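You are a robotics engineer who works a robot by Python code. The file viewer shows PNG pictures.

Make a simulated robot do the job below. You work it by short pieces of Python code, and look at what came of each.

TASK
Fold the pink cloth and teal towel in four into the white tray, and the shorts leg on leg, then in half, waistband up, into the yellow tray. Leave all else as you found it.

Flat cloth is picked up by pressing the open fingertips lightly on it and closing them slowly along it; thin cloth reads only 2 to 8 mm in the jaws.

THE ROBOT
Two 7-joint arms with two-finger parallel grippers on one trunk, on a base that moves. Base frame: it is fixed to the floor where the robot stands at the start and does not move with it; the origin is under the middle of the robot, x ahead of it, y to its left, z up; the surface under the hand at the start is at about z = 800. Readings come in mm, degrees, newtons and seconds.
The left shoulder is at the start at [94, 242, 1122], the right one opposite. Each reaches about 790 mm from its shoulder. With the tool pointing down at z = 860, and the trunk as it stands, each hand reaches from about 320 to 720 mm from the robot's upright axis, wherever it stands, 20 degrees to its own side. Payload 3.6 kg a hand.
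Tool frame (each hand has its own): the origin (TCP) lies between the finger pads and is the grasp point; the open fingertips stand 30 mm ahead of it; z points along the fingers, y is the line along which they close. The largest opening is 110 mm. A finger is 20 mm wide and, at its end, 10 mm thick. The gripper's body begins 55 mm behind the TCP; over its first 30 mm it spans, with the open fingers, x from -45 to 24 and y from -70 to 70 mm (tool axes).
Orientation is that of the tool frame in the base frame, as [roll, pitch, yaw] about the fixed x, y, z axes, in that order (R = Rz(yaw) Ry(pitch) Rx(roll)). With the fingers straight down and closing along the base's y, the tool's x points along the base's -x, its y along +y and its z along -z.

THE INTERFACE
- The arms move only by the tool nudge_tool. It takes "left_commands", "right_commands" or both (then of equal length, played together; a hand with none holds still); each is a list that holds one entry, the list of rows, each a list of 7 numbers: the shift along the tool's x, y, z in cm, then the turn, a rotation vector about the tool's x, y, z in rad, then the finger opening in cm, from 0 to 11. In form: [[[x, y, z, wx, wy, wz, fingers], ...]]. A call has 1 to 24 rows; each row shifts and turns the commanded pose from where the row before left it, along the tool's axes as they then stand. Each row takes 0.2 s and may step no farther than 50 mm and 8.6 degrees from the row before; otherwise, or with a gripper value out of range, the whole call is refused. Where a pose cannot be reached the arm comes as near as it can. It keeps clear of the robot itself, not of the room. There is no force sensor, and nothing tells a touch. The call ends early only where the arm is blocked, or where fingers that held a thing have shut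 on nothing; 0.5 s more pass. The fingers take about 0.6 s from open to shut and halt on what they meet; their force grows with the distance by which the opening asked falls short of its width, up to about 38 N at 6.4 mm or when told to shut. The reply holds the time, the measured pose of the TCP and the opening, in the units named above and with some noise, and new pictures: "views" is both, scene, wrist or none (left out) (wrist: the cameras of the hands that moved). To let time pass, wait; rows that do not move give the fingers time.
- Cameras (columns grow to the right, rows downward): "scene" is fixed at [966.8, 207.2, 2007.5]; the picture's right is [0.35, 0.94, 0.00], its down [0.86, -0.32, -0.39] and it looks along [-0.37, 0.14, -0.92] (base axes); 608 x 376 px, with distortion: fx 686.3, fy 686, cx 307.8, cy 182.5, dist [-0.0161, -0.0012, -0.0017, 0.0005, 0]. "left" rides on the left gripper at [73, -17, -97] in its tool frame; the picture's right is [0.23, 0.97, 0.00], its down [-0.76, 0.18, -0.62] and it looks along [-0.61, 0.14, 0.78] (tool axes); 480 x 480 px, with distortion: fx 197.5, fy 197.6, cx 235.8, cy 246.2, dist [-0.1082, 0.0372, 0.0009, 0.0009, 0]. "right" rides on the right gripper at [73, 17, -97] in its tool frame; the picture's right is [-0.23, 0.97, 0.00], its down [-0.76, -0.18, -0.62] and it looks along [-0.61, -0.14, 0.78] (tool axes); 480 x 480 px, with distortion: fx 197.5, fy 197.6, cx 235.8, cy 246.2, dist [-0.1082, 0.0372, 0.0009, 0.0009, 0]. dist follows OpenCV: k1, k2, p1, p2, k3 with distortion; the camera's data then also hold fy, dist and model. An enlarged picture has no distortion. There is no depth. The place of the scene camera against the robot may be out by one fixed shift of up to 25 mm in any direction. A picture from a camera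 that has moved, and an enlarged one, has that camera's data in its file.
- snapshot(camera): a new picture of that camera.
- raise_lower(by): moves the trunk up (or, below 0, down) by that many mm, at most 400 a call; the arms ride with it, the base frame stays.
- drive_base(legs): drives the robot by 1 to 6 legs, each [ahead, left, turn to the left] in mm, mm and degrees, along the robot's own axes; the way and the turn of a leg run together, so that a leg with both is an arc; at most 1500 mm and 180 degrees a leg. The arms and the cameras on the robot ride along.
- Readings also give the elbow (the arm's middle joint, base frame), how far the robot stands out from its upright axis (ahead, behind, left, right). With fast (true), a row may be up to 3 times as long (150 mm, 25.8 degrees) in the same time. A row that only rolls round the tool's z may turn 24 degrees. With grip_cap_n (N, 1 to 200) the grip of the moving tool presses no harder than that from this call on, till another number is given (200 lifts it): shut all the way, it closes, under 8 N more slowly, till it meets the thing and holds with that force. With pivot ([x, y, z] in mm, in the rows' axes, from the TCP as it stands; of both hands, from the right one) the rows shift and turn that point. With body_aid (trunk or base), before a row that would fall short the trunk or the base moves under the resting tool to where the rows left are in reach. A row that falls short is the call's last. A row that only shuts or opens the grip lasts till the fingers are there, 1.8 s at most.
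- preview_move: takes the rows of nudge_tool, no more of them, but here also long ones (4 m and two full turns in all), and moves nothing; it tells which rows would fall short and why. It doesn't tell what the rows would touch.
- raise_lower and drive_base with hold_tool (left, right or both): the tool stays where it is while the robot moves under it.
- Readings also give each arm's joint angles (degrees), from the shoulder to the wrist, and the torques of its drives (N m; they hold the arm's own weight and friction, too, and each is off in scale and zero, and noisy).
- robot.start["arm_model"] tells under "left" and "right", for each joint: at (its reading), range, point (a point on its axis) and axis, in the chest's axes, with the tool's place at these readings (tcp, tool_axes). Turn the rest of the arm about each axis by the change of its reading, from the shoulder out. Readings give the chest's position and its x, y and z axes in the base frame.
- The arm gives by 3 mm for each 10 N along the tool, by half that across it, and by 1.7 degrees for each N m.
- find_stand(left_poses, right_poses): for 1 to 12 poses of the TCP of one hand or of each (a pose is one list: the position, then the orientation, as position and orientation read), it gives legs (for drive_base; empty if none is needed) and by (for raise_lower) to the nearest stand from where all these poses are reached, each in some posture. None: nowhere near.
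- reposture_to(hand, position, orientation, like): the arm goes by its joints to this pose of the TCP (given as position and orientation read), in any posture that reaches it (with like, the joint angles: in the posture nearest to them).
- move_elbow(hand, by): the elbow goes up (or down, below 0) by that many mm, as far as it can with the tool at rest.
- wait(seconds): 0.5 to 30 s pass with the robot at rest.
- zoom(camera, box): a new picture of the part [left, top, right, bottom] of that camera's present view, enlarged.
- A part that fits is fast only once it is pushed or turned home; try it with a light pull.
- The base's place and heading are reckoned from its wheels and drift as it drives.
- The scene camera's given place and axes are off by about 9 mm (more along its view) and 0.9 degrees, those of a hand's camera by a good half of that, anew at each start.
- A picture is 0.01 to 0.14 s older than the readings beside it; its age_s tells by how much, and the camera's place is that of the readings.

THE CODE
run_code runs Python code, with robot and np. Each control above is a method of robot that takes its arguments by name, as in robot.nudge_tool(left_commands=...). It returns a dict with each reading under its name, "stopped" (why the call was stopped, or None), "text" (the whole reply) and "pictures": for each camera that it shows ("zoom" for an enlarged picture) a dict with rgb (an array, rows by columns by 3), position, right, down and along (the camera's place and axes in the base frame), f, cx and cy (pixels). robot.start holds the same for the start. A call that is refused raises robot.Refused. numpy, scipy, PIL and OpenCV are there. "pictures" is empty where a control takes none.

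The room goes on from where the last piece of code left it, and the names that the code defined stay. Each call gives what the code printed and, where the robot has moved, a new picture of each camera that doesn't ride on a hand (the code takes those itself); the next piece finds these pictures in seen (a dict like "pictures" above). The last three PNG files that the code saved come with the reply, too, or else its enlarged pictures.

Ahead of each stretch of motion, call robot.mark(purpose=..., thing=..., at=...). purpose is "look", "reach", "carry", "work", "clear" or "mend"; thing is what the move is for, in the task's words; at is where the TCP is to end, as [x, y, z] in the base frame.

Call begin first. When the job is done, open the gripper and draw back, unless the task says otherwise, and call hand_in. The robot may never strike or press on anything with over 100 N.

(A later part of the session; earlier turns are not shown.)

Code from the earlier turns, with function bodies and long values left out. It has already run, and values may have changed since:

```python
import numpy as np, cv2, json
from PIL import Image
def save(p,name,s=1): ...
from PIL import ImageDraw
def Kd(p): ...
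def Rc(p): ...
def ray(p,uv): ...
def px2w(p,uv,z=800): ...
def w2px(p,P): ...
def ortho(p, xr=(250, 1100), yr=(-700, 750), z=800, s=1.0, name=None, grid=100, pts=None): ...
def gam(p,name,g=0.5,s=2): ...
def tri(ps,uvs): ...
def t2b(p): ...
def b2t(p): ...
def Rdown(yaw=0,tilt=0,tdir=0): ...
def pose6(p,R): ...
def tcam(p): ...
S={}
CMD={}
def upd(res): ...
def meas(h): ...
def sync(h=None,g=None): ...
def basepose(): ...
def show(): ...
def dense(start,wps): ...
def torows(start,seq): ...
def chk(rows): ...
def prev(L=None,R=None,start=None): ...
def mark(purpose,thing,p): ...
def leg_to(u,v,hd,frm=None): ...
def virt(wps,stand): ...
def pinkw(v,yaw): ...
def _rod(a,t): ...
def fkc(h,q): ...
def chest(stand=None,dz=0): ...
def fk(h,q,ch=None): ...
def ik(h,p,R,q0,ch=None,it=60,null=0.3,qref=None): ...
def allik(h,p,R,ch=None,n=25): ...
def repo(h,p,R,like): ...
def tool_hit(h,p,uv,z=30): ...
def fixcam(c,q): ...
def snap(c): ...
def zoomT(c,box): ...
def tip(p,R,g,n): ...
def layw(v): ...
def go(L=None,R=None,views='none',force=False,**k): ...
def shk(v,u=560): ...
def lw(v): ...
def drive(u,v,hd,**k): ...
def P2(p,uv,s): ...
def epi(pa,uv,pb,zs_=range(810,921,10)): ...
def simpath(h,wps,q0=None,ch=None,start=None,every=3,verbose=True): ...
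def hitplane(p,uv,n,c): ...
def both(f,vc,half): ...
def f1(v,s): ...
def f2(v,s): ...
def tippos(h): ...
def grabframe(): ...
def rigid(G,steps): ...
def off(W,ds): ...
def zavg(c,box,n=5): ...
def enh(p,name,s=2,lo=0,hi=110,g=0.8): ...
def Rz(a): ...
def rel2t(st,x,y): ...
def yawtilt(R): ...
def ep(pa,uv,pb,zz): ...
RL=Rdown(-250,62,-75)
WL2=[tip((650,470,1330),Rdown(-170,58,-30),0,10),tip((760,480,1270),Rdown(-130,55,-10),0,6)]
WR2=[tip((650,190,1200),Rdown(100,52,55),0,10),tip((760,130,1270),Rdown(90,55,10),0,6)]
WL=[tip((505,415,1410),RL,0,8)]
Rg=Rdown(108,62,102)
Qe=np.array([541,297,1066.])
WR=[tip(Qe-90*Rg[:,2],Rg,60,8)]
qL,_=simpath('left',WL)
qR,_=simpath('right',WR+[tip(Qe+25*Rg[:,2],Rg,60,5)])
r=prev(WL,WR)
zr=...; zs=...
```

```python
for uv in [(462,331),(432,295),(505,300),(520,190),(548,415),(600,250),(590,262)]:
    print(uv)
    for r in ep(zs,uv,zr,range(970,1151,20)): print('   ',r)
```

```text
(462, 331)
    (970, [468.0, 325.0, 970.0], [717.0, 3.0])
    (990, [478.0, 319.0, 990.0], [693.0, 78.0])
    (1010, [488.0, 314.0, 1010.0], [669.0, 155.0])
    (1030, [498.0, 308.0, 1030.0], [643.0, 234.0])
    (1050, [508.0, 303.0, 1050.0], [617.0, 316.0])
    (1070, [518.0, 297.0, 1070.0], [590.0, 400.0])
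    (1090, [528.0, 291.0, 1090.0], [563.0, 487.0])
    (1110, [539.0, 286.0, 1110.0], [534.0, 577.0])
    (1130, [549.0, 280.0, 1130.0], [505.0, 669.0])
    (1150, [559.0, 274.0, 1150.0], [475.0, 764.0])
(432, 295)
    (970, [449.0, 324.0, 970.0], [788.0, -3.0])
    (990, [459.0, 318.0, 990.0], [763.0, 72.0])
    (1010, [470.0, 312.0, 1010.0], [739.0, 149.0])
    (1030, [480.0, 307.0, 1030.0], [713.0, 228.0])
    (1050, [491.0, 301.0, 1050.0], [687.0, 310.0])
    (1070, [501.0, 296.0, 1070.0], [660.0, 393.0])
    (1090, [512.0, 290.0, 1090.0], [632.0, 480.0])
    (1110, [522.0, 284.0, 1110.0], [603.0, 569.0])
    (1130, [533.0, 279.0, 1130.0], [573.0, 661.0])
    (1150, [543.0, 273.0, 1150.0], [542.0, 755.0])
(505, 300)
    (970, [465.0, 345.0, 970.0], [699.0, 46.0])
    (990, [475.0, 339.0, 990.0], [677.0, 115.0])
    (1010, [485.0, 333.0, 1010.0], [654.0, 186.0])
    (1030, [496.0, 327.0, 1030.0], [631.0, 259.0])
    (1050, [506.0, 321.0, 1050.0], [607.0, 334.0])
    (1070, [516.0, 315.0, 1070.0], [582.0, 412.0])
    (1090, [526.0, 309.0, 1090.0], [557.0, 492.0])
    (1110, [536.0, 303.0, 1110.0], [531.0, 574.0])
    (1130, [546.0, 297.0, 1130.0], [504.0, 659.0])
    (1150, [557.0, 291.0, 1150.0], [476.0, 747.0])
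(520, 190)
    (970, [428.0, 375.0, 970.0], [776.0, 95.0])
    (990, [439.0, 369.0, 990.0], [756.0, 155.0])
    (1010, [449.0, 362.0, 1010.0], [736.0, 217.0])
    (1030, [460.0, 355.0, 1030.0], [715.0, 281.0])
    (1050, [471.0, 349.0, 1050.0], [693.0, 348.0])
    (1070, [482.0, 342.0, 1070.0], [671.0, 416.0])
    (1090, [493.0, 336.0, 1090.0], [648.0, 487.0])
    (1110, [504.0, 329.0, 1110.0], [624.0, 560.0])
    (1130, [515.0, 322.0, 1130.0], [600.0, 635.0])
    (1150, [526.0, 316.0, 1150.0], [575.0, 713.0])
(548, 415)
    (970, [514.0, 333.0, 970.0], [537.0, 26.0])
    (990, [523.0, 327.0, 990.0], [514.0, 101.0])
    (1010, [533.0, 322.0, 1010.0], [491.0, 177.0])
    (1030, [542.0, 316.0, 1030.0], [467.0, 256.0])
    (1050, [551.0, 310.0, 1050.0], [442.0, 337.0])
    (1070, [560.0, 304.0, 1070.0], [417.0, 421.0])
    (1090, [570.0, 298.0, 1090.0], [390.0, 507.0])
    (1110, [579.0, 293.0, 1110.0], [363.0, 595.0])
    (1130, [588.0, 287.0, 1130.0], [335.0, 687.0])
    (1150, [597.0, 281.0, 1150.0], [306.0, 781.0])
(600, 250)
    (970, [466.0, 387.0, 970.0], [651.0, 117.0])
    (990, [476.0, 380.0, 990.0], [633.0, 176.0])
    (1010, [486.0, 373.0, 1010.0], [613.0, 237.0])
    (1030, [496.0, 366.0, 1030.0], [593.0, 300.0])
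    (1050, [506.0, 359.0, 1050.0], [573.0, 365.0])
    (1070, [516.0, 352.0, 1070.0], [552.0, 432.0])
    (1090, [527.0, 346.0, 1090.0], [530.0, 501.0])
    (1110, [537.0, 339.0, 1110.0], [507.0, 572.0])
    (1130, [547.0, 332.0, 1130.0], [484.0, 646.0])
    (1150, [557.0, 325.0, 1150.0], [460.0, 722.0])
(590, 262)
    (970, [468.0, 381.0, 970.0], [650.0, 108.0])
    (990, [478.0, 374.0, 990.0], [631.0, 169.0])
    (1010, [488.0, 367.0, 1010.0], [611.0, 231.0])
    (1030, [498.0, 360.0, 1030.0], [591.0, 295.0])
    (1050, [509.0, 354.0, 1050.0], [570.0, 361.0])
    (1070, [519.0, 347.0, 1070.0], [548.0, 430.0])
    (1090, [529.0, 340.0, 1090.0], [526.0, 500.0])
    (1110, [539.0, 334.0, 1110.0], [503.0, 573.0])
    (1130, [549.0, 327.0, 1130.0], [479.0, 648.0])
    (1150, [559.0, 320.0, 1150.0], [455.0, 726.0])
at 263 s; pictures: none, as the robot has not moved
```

```python
zs=zavg('scene',(220,60,330,170),4)
zr=zavg('right',(130,100,330,300),4)
def ftips(h):
    p,R=meas(h)[:2]; w=float(S[h+'_opening']) if h+'_opening' in S else CMD[h][2]
    return np.array([p+R@np.array([x,s*w/2,30]) for s in(-1,1) for x in(-10,10)])
def enhpts(p,name,pts,s=2,hi=110):
    enh(p,name,s,hi=hi); I=Image.open(name); D=ImageDraw.Draw(I)
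    for q in (w2px(p,np.array(pts,float))+0.5)*s: D.ellipse([q[0]-3,q[1]-3,q[0]+3,q[1]+3],outline=(255,0,0))
    I.save(name)
F=ftips('right'); print(F.round())
enhpts(zs,'z.png',F,hi=160); enhpts(zr,'r.png',F)
```

```text
[[ 584.  231. 1121.]
 [ 588.  223. 1103.]
 [ 526.  216. 1115.]
 [ 530.  207. 1097.]]
at 264 s; pictures: z.png, r.png
```

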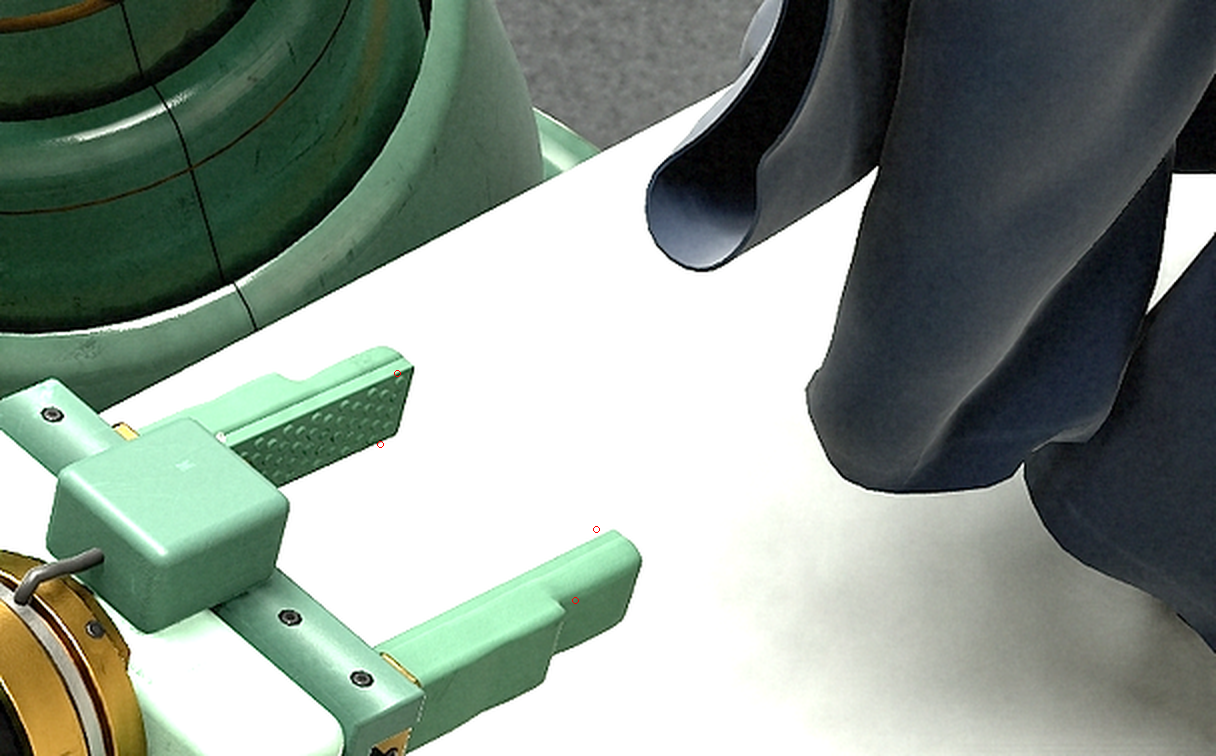

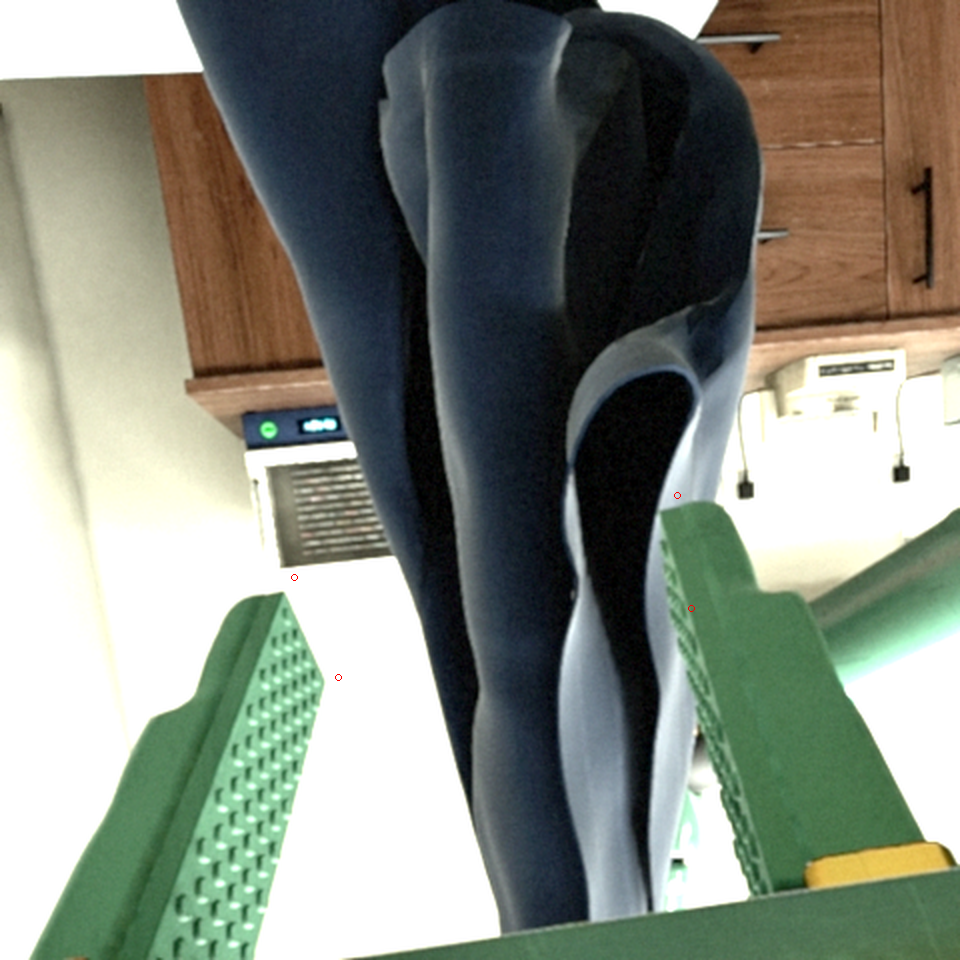

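```python
for a,b in [((762,160),(572,465)),((695,269),(650,372)),((695,269),(630,380)),((647,205),(697,400)),((752,235),(592,415)),((670,155),(685,430))]:
    X,e=tri([zs,zr],[P2(zs,np.array(a)-(17,-4),2),P2(zr,np.array(b)+(10,-10),2)]); print(a,b,X.round(),np.round(e,1))
for z in (1030,1050,1070): print(px2w(zs,[P2(zs,np.array(a)-(17,-4),2) for a in [(750,247),(878,165),(807,390),(860,220)]],z).round().tolist())
```

```text
(762, 160) (572, 465) [ 511.  317. 1083.] [5.8 5.8]
(695, 269) (650, 372) [ 505.  294. 1061.] [4.3 4.3]
(695, 269) (630, 380) [ 509.  294. 1064.] [2.3 2.3]
(647, 205) (697, 400) [ 493.  291. 1070.] [1.6 1.6]
(752, 235) (592, 415) [ 513.  308. 1069.] [0.5 0.5]
(670, 155) (685, 430) [ 490.  301. 1077.] [0.7 0.7]
[[496.0, 317.0, 1030.0], [493.0, 355.0, 1030.0], [536.0, 308.0, 1030.0], [504.0, 344.0, 1030.0]]
[[506.0, 312.0, 1050.0], [503.0, 349.0, 1050.0], [545.0, 303.0, 1050.0], [514.0, 337.0, 1050.0]]
[[516.0, 306.0, 1070.0], [514.0, 342.0, 1070.0], [555.0, 297.0, 1070.0], [524.0, 331.0, 1070.0]]
at 264 s; pictures: none, as the robot has not moved
```

```python
Rg=Rdown(108,64,104); Qe=np.array([504,299,1073.])
mark('reach','shorts',Qe)
go(R=[tip(Qe-14*Rg[:,2],Rg,48,5)]); show()
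zs=zavg('scene',(235,50,345,160),4); zr=zavg('right',(150,120,330,300),4)
F=ftips('right'); print(F.round())
enhpts(zs,'z.png',F,hi=160); enhpts(zr,'r.png',F)
```

```text
left p [ 497.2  441.7 1424.7] cmd [ 498.1  440.6 1424.1] dR 0.1 w 1.9 q [122.4, 25.2, -29.9, 68.7, 149.9, -123.9, -140.1] elb [ 366.  662. 1245.]
right p [ 512.9  260.7 1093.3] cmd [ 513.6  260.6 1092.3] dR 0.4 w 47.9 q [85.8, 35.8, -56.3, 95.7, 149.1, -82.5, -28.3] elb [ 376. -103. 1062.]
t 265.8 base [ 11.2 295.7   0.5] chest [  91.  298. 1125.] stopped None
[[ 528.  297. 1091.]
 [ 531.  289. 1073.]
 [ 482.  284. 1088.]
 [ 485.  276. 1070.]]
at 266 s; pictures: scene, z.png, r.png
```

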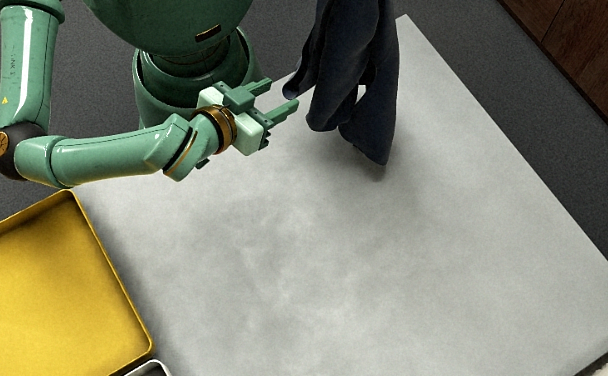

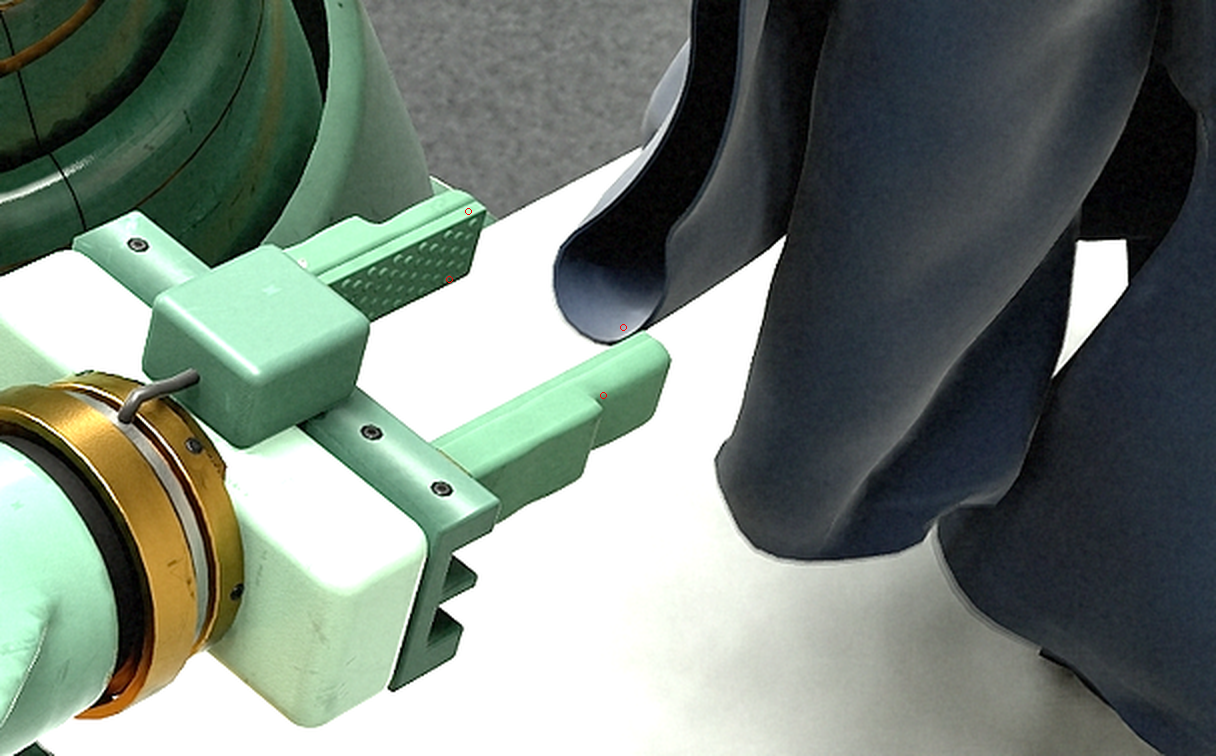

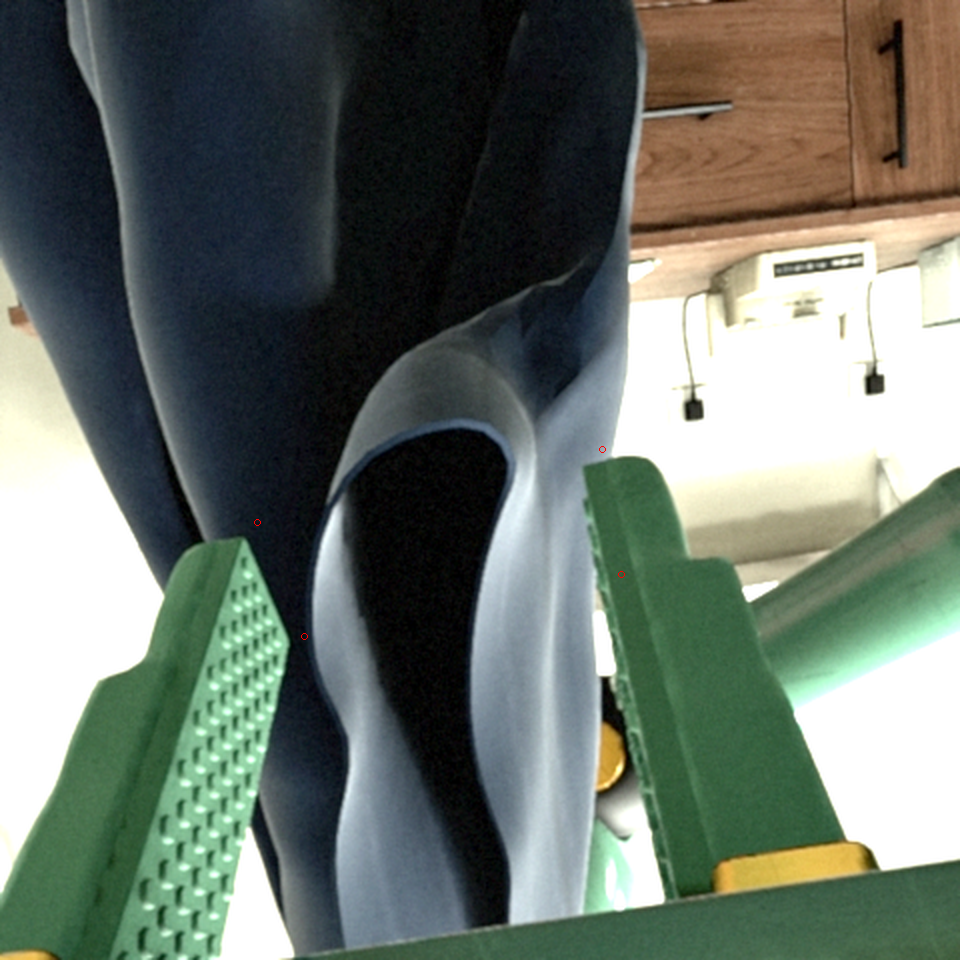

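```python
G=Qe+31*Rg[:,2]+3*Rg[:,0]-1.5*Rg[:,1]
mark('reach','shorts',G-30*Rg[:,2])
go(R=[tip(G,Rg,46,3),tip(G,Rg,0,3)]); show()
zs=zavg('scene',(235,40,345,150),4); zr=zavg('right',(150,120,330,300),4)
enh(zs,'z.png',2,hi=160); enh(zr,'r.png',2)
```

```text
left p [ 497.2  441.7 1424.7] cmd [ 498.1  440.6 1424.1] dR 0.1 w 1.9 q [122.5, 25.1, -30.0, 68.6, 150.0, -124.0, -140.1] elb [ 366.  662. 1245.]
right p [ 505.2  299.4 1070.2] cmd [ 505.7  299.1 1070. ] dR 0.3 w 3.0 q [84.6, 31.9, -59.5, 97.0, 143.0, -76.3, -28.8] elb [ 384.  -83. 1051.]
t 268.8 base [ 11.2 295.7   0.5] chest [  91.  298. 1124.] stopped None
at 269 s; pictures: scene, z.png, r.png
```

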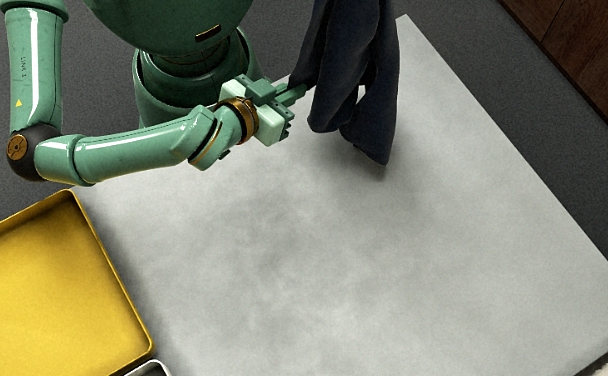

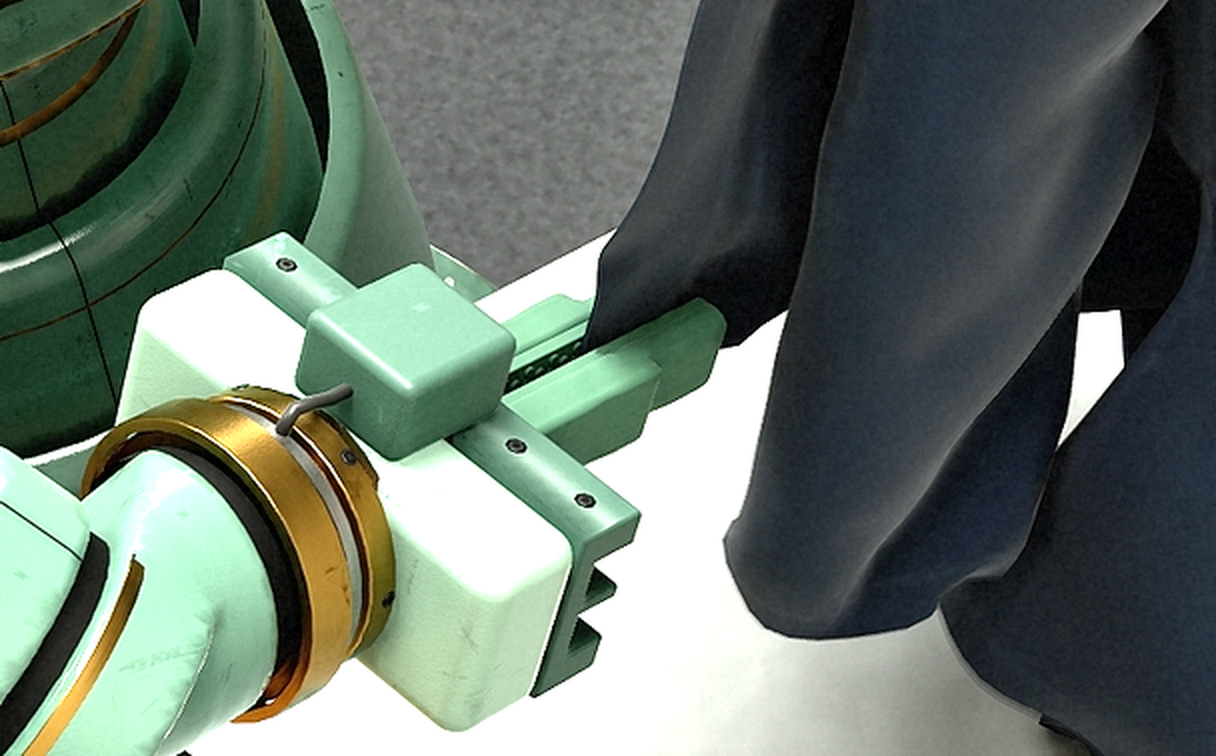

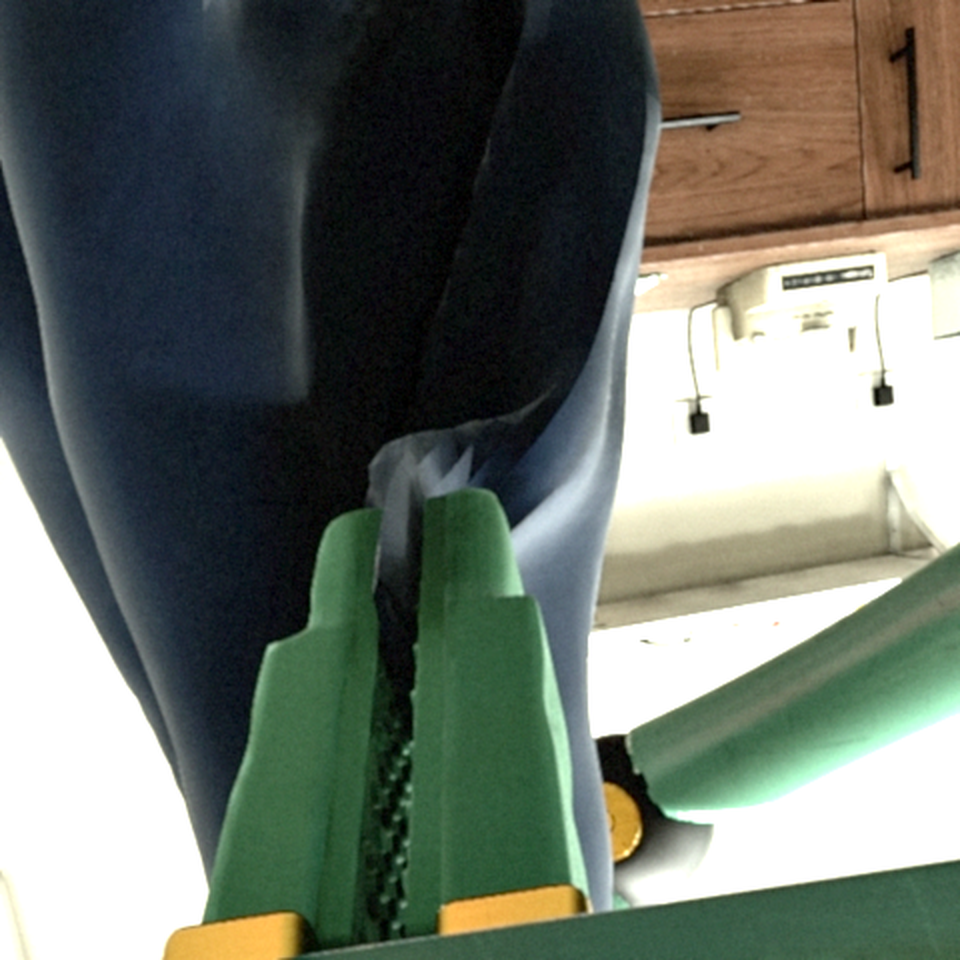

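```python
WL=[tip((580,455,1385),Rdown(-212,60,-52),0,6),tip((680,475,1335),Rdown(-168,55,-28),0,6),tip((770,475,1290),Rdown(-125,50,-8),0,6)]
WR=[tip((575,240,1120),Rdown(102,55,75),0,6),tip((675,160,1205),Rdown(96,50,42),0,6),tip((770,125,1290),Rdown(90,50,5),0,6)]
sl=dense(CMD['left'],WL); sr=dense(CMD['right'],WR)
print([int(np.linalg.norm(a[0]+30*a[1][:,2]-b[0]-30*b[1][:,2])) for a,b in zip(sl,sr)])
mark('carry','shorts',WR[-1][0])
go(L=WL,R=WR); upd(robot.wait(seconds=1.0)); show()
zs=zavg('scene',(200,0,520,330),4); enh(zs,'z.png',2,hi=110)
enh(snap('left'),'l.png',2,hi=130); enh(snap('right'),'r.png',2,hi=130)
```

```text
[359, 355, 351, 347, 344, 341, 339, 338, 338, 339, 340, 340, 341, 342, 344, 347, 348, 350]
left p [ 746.7  478.4 1309.9] cmd [ 747.2  478.2 1309.3] dR 0.2 w 2.3 q [124.6, 10.4, -56.5, 37.3, 88.8, -98.5, -72.5] elb [ 387.  576. 1254.]
right p [ 746.8  122.9 1308.6] cmd [ 747.1  123.  1309.3] dR 0.1 w 3.0 q [127.4, 14.1, -68.8, 41.8, 95.5, -96.4, -33.7] elb [ 388.   10. 1262.]
t 274.1 base [ 11.2 295.7   0.5] chest [  91.  298. 1124.] stopped None
at 275 s; pictures: scene, z.png, l.png, r.png
```

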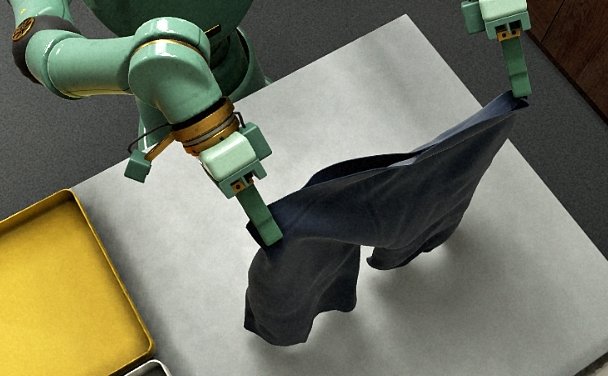

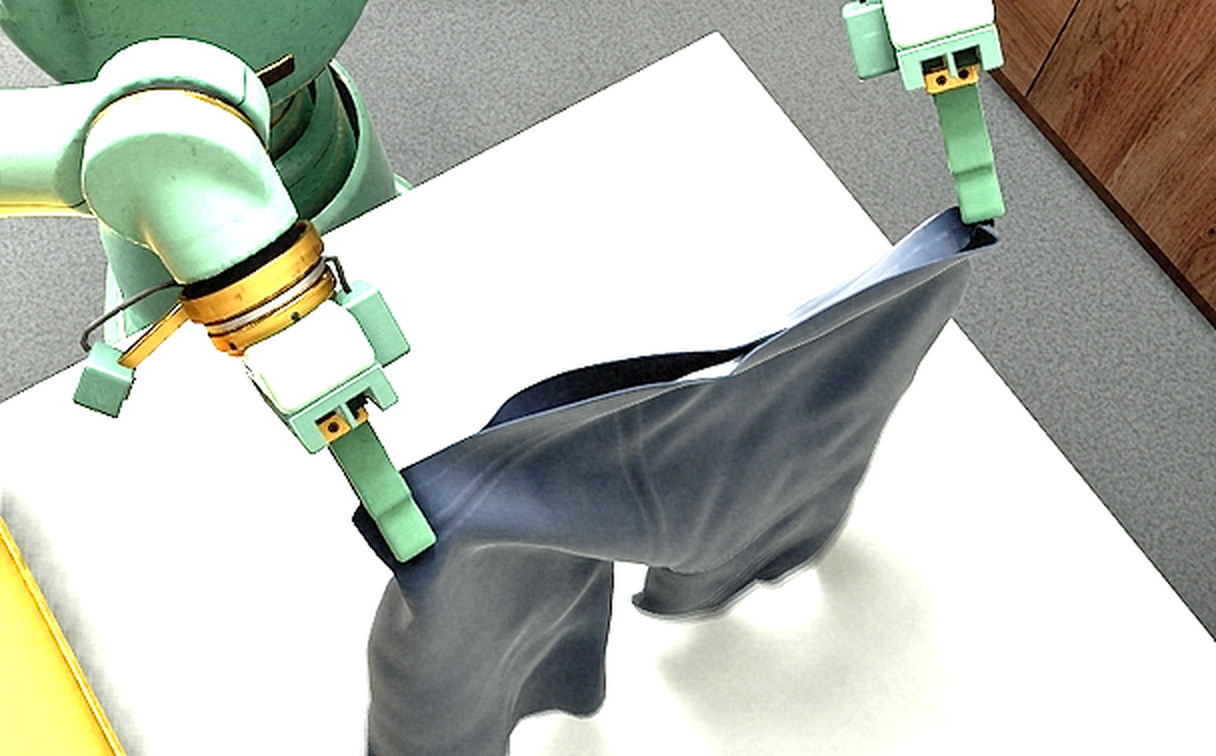

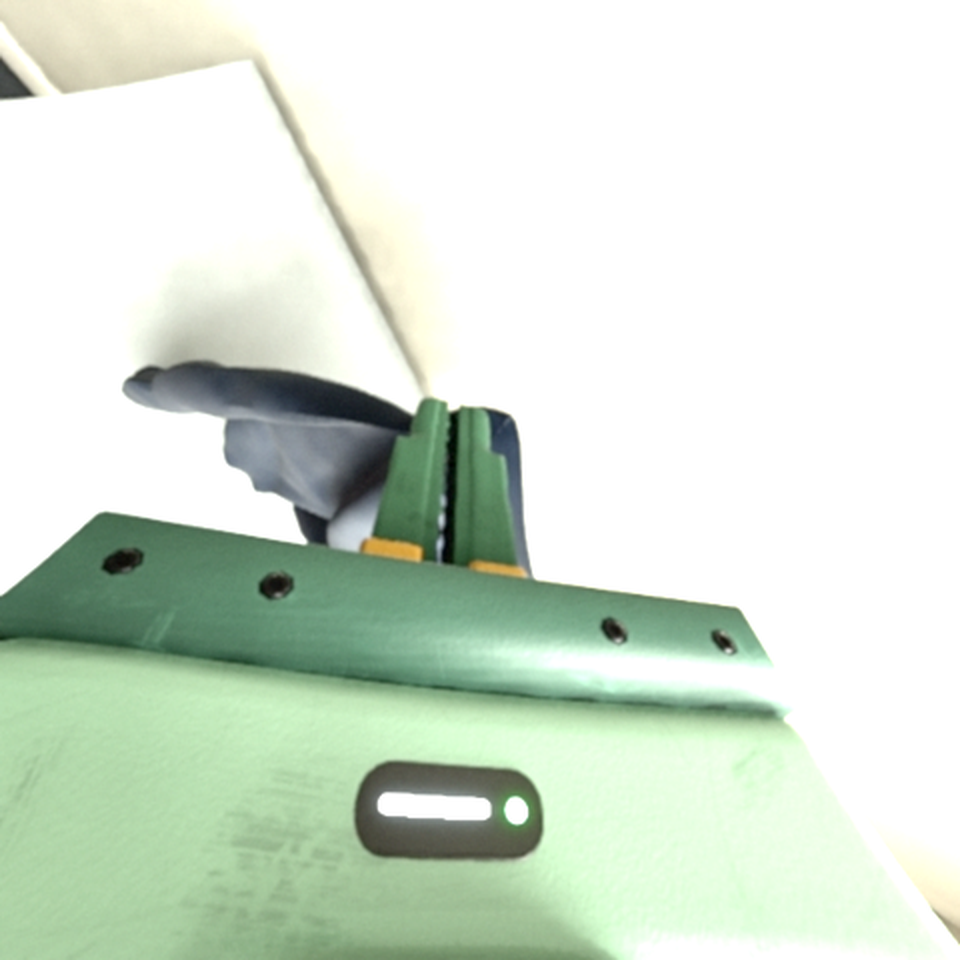

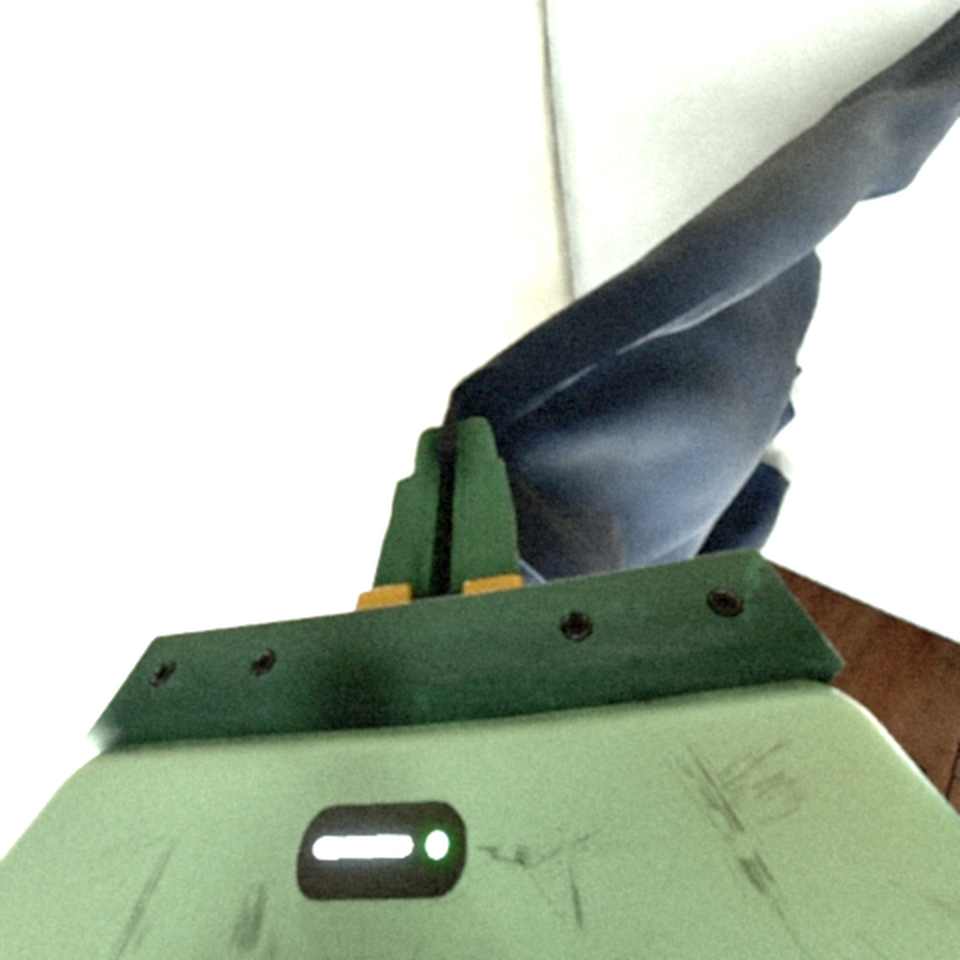

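```python
zs=zavg('scene',(230,170,470,360),6); enh(zs,'z.png',2,hi=110)
zl=zavg('left',(40,130,220,310),4); enh(zl,'l.png',2,hi=130)
zr=zavg('right',(280,0,480,300),4); enh(zr,'r.png',2,hi=130)
```

```text
at 280 s; pictures: z.png, l.png, r.png
```

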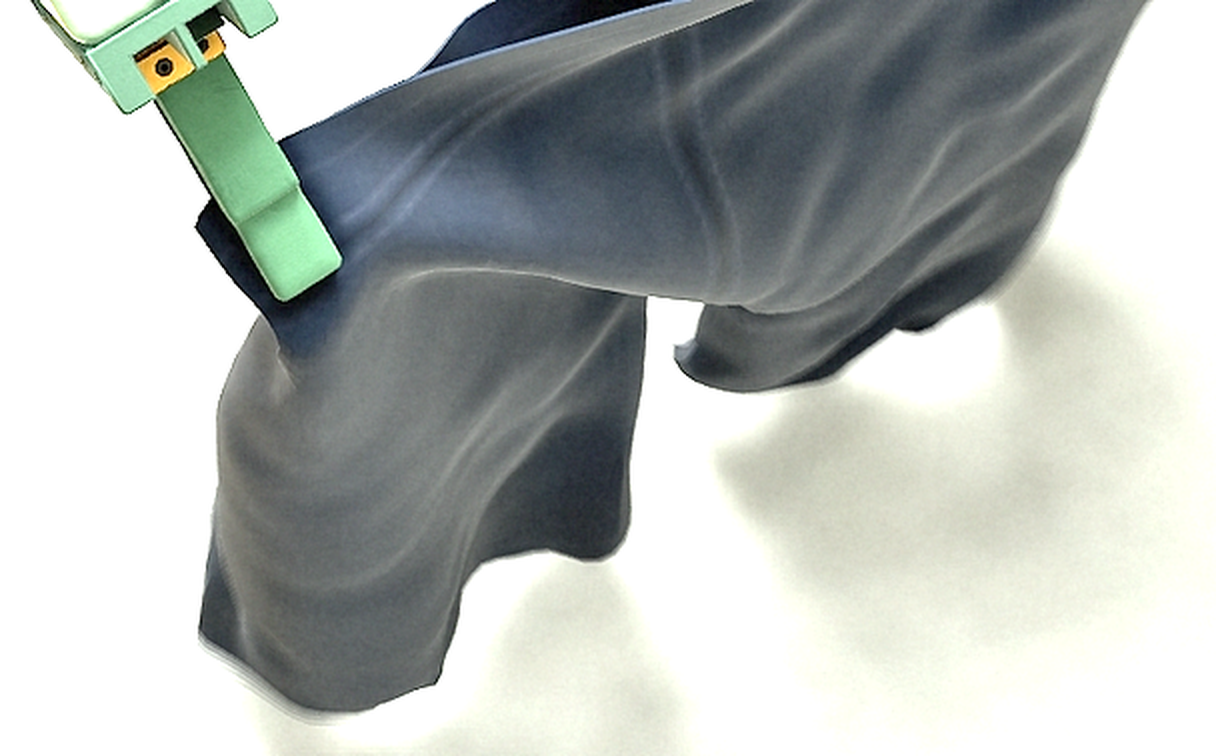

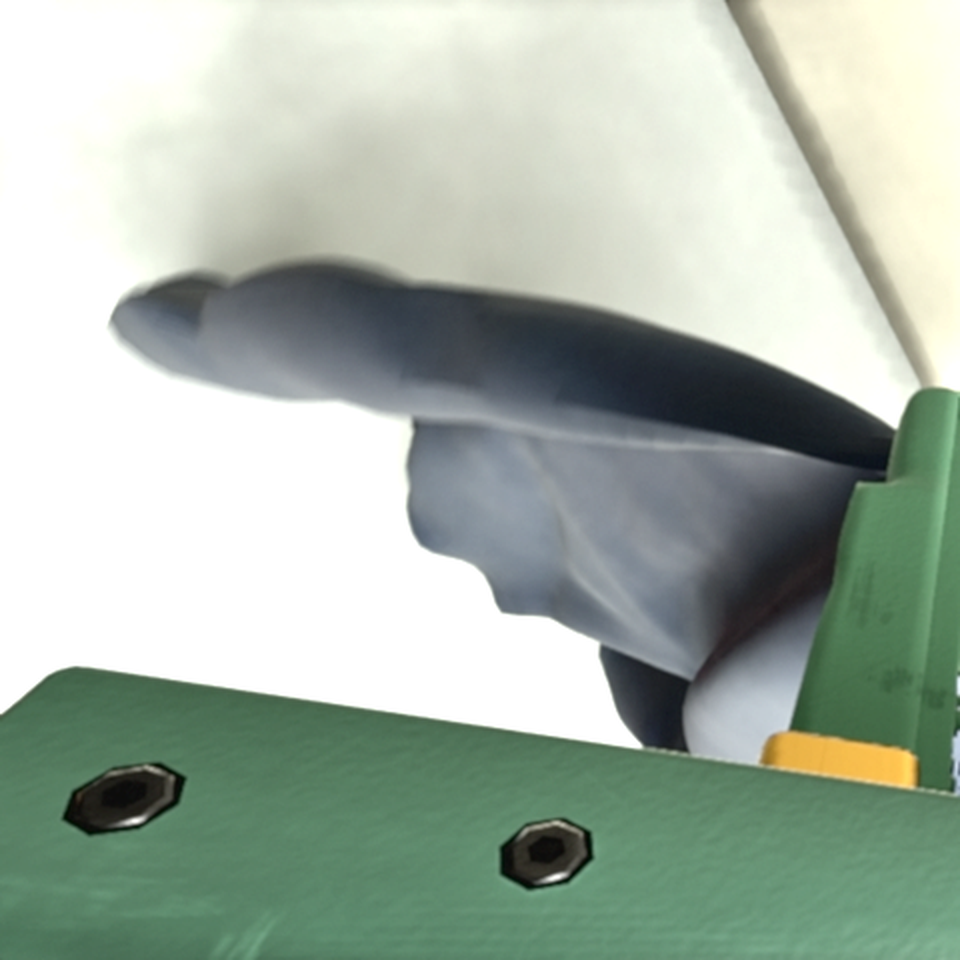

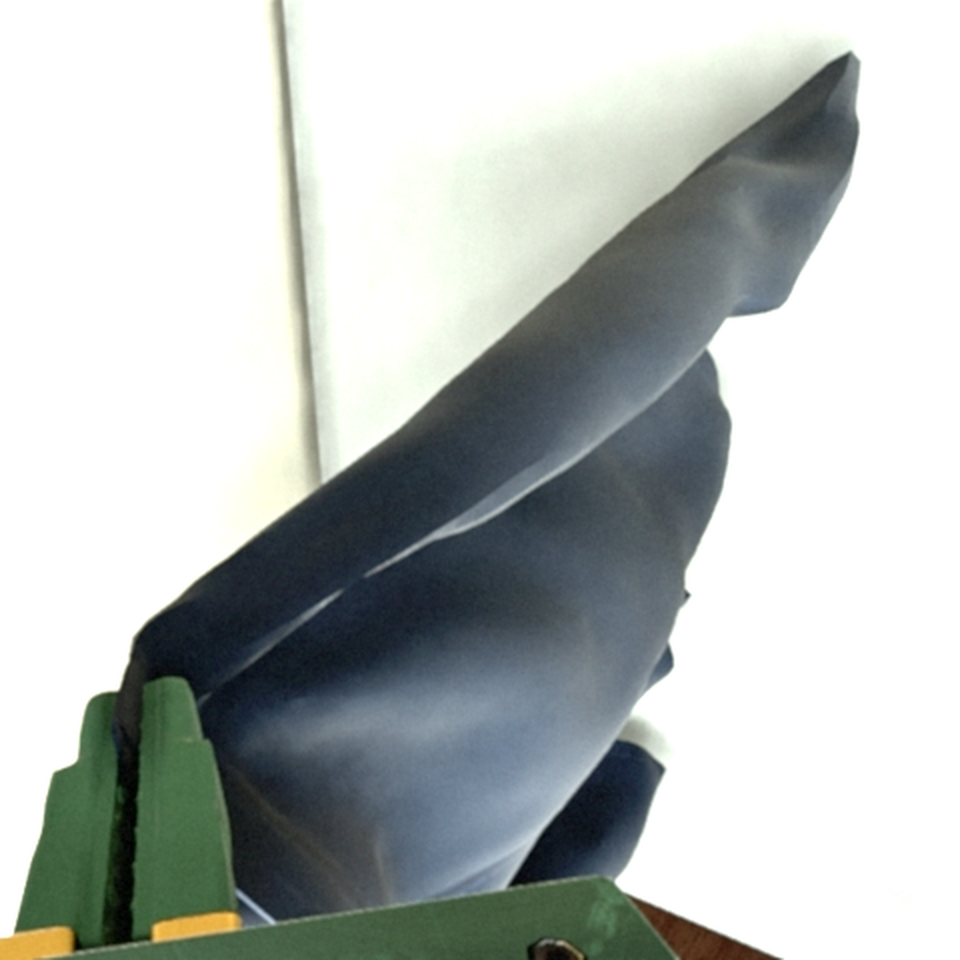

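```python
for a,b in [((200,635),(852,52)),((675,350),(688,595)),((615,555),(728,425)),((320,715),(852,52))]:
    X,e=tri([zs,zr],[P2(zs,a,2),P2(zr,b,2)]); print('R',a,b,X.round(),np.round(e,1))
for a,b in [((675,350),(500,610)),((1000,290),(112,322)),((1040,240),(112,322)),((900,330),(410,500)),((615,555),(602,650))]:
    X,e=tri([zs,zl],[P2(zs,a,2),P2(zl,b,2)]); print('L',a,b,X.round(),np.round(e,1))
```

```text
R (200, 635) (852, 52) [759.  63. 906.] [2.5 2.5]
R (675, 350) (688, 595) [756. 301. 877.] [0.4 0.4]
R (615, 555) (728, 425) [795. 252. 725.] [4.7 4.7]
R (320, 715) (852, 52) [789.  81. 768.] [16.2 16.2]
L (675, 350) (500, 610) [749. 305. 857.] [3. 3.]
L (1000, 290) (112, 322) [755. 489. 698.] [27.5 27.5]
L (1040, 240) (112, 322) [754. 497. 764.] [29.3 29.3]
L (900, 330) (410, 500) [776. 386. 859.] [23.8 23.8]
L (615, 555) (602, 650) [791. 233. 822.] [18.3 18.3]
at 280 s; pictures: none, as the robot has not moved
```

```python
def pair(u,z,tl,n,yl=-110,half=178,vc=300,g=0):
    return tip((u,vc+half,z),Rdown(yl,tl,0),g,n),tip((u,vc-half,z),Rdown(90,tl,0),g,n)
P=[pair(865,1262,64,6,-118),pair(865,1250,64,2,-118),pair(800,1205,59,3,-115),pair(620,1025,46,8),pair(490,890,34,6),pair(435,822,27,4)]
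WL=[p[0] for p in P]; WR=[p[1] for p in P]
simpath('left',WL); simpath('right',WR)
r=prev(WL[:4],WR[:4])
```

```text
left 5 [ 838.  478. 1275.] [119.   2. -58.  21.  64. -66. -81.] e14 el [ 401.  530. 1228.] mg 19
   left 7 [ 838.  478. 1263.] [120.   0. -59.  17.  65. -63. -85.] e6 el [ 400.  520. 1230.] mg 15
   left 10 [ 774.  478. 1220.] [108.  18. -58.  61.  69. -88. -54.] e0 el [ 406.  617. 1169.] mg 41
   left 18 [ 598.  478. 1046.] [  98.   43.  -74.  117.   83. -105.   -8.] e0 el [ 350.  737. 1112.] mg 27
   left 24 [473. 478. 915.] [  90.   50.  -88.  138.   80. -107.   11.] e0 el [ 321.  764. 1075.] mg 6
   left 28 [421. 478. 849.] [  79.   51.  -92.  141.   74. -108.   15.] e0 el [ 306.  766. 1035.] mg 3
   right 5 [ 838.  122. 1275.] [122.   1. -62.  16.  68. -63. -56.] e5 el [ 402.   80. 1238.] mg 14
   right 7 [ 838.  122. 1263.] [120.   1. -61.  16.  66. -63. -56.] e0 el [ 405.   79. 1232.] mg 14
   right 10 [ 774.  122. 1220.] [109.  21. -60.  64.  70. -89. -27.] e0 el [ 411.  -26. 1170.] mg 44
   right 18 [ 598.  122. 1046.] [ 100.   45.  -76.  118.   84. -105.   14.] e0 el [ 356. -141. 1117.] mg 26
   right 24 [473. 122. 915.] [  91.   51.  -89.  139.   80. -108.   33.] e0 el [ 330. -165. 1078.] mg 5
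   right 28 [421. 122. 849.] [  80.   51.  -92.  142.   74. -109.   37.] e0 el [ 317. -166. 1036.] mg 2
left (19, np.float64(34.8), np.float64(2.6))
right (19, np.float64(34.8), np.float64(2.5))
left hand would fall short: row 2, 3 (row 2: the arm is stretched; short by 8.0 mm and 1.0 degrees; another posture of the arm reaches the last pose; with body_aid the robot looks for a place from which the rows are in reach)
right hand would fall short: row 3 (row 3: the arm is stretched; short by 14.0 mm and 2.0 degrees; another posture of the arm reaches the last pose; with body_aid the robot looks for a place from which the rows are in reach)
at 280 s; pictures: scene
```

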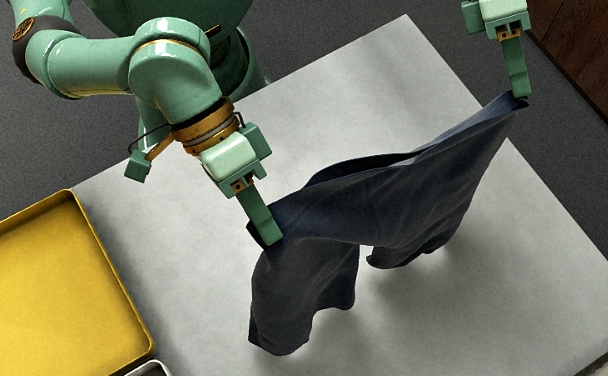

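```python
P=[pair(805,1275,62,3,-122),pair(853,1255,69,4,-118),pair(853,1246,69,2,-118),pair(790,1203,62,3,-115),pair(612,1025,46,8),pair(482,890,32,6),pair(428,822,23,4)]
WL=[p[0] for p in P]; WR=[p[1] for p in P]
r=prev(WL[:5],WR[:5])
if 'every row' in r['text']:
    mark('carry','shorts',WR[-1][0])
    go(L=WL[:2],R=WR[:2]); go(L=WL[2:],R=WR[2:]); show()
    zs=zavg('scene',(130,60,500,376),4); enh(zs,'z.png',2,hi=130)
    enh(snap('left'),'l.png',2,hi=130); enh(snap('right'),'r.png',2,hi=130)
```

```text
left (20, np.float64(34.7), np.float64(4.6))
right (20, np.float64(34.7), np.float64(4.3))
every row is in reach
left p [414.2 478.4 851.3] cmd [416.3 478.  849.6] dR 0.2 w 2.3 q [73.5, 50.6, -85.0, 139.4, 78.4, -110.7, 12.1] elb [ 296.  765. 1027.]
right p [415.9 122.7 849.5] cmd [416.3 122.  849.6] dR 0.3 w 3.0 q [86.3, 50.7, -99.6, 139.9, 75.9, -102.7, 36.2] elb [ 323. -164. 1066.]
t 288.1 base [ 11.1 295.7   0.5] chest [  87.  298. 1132.] stopped None
at 288 s; pictures: scene, z.png, l.png, r.png
```

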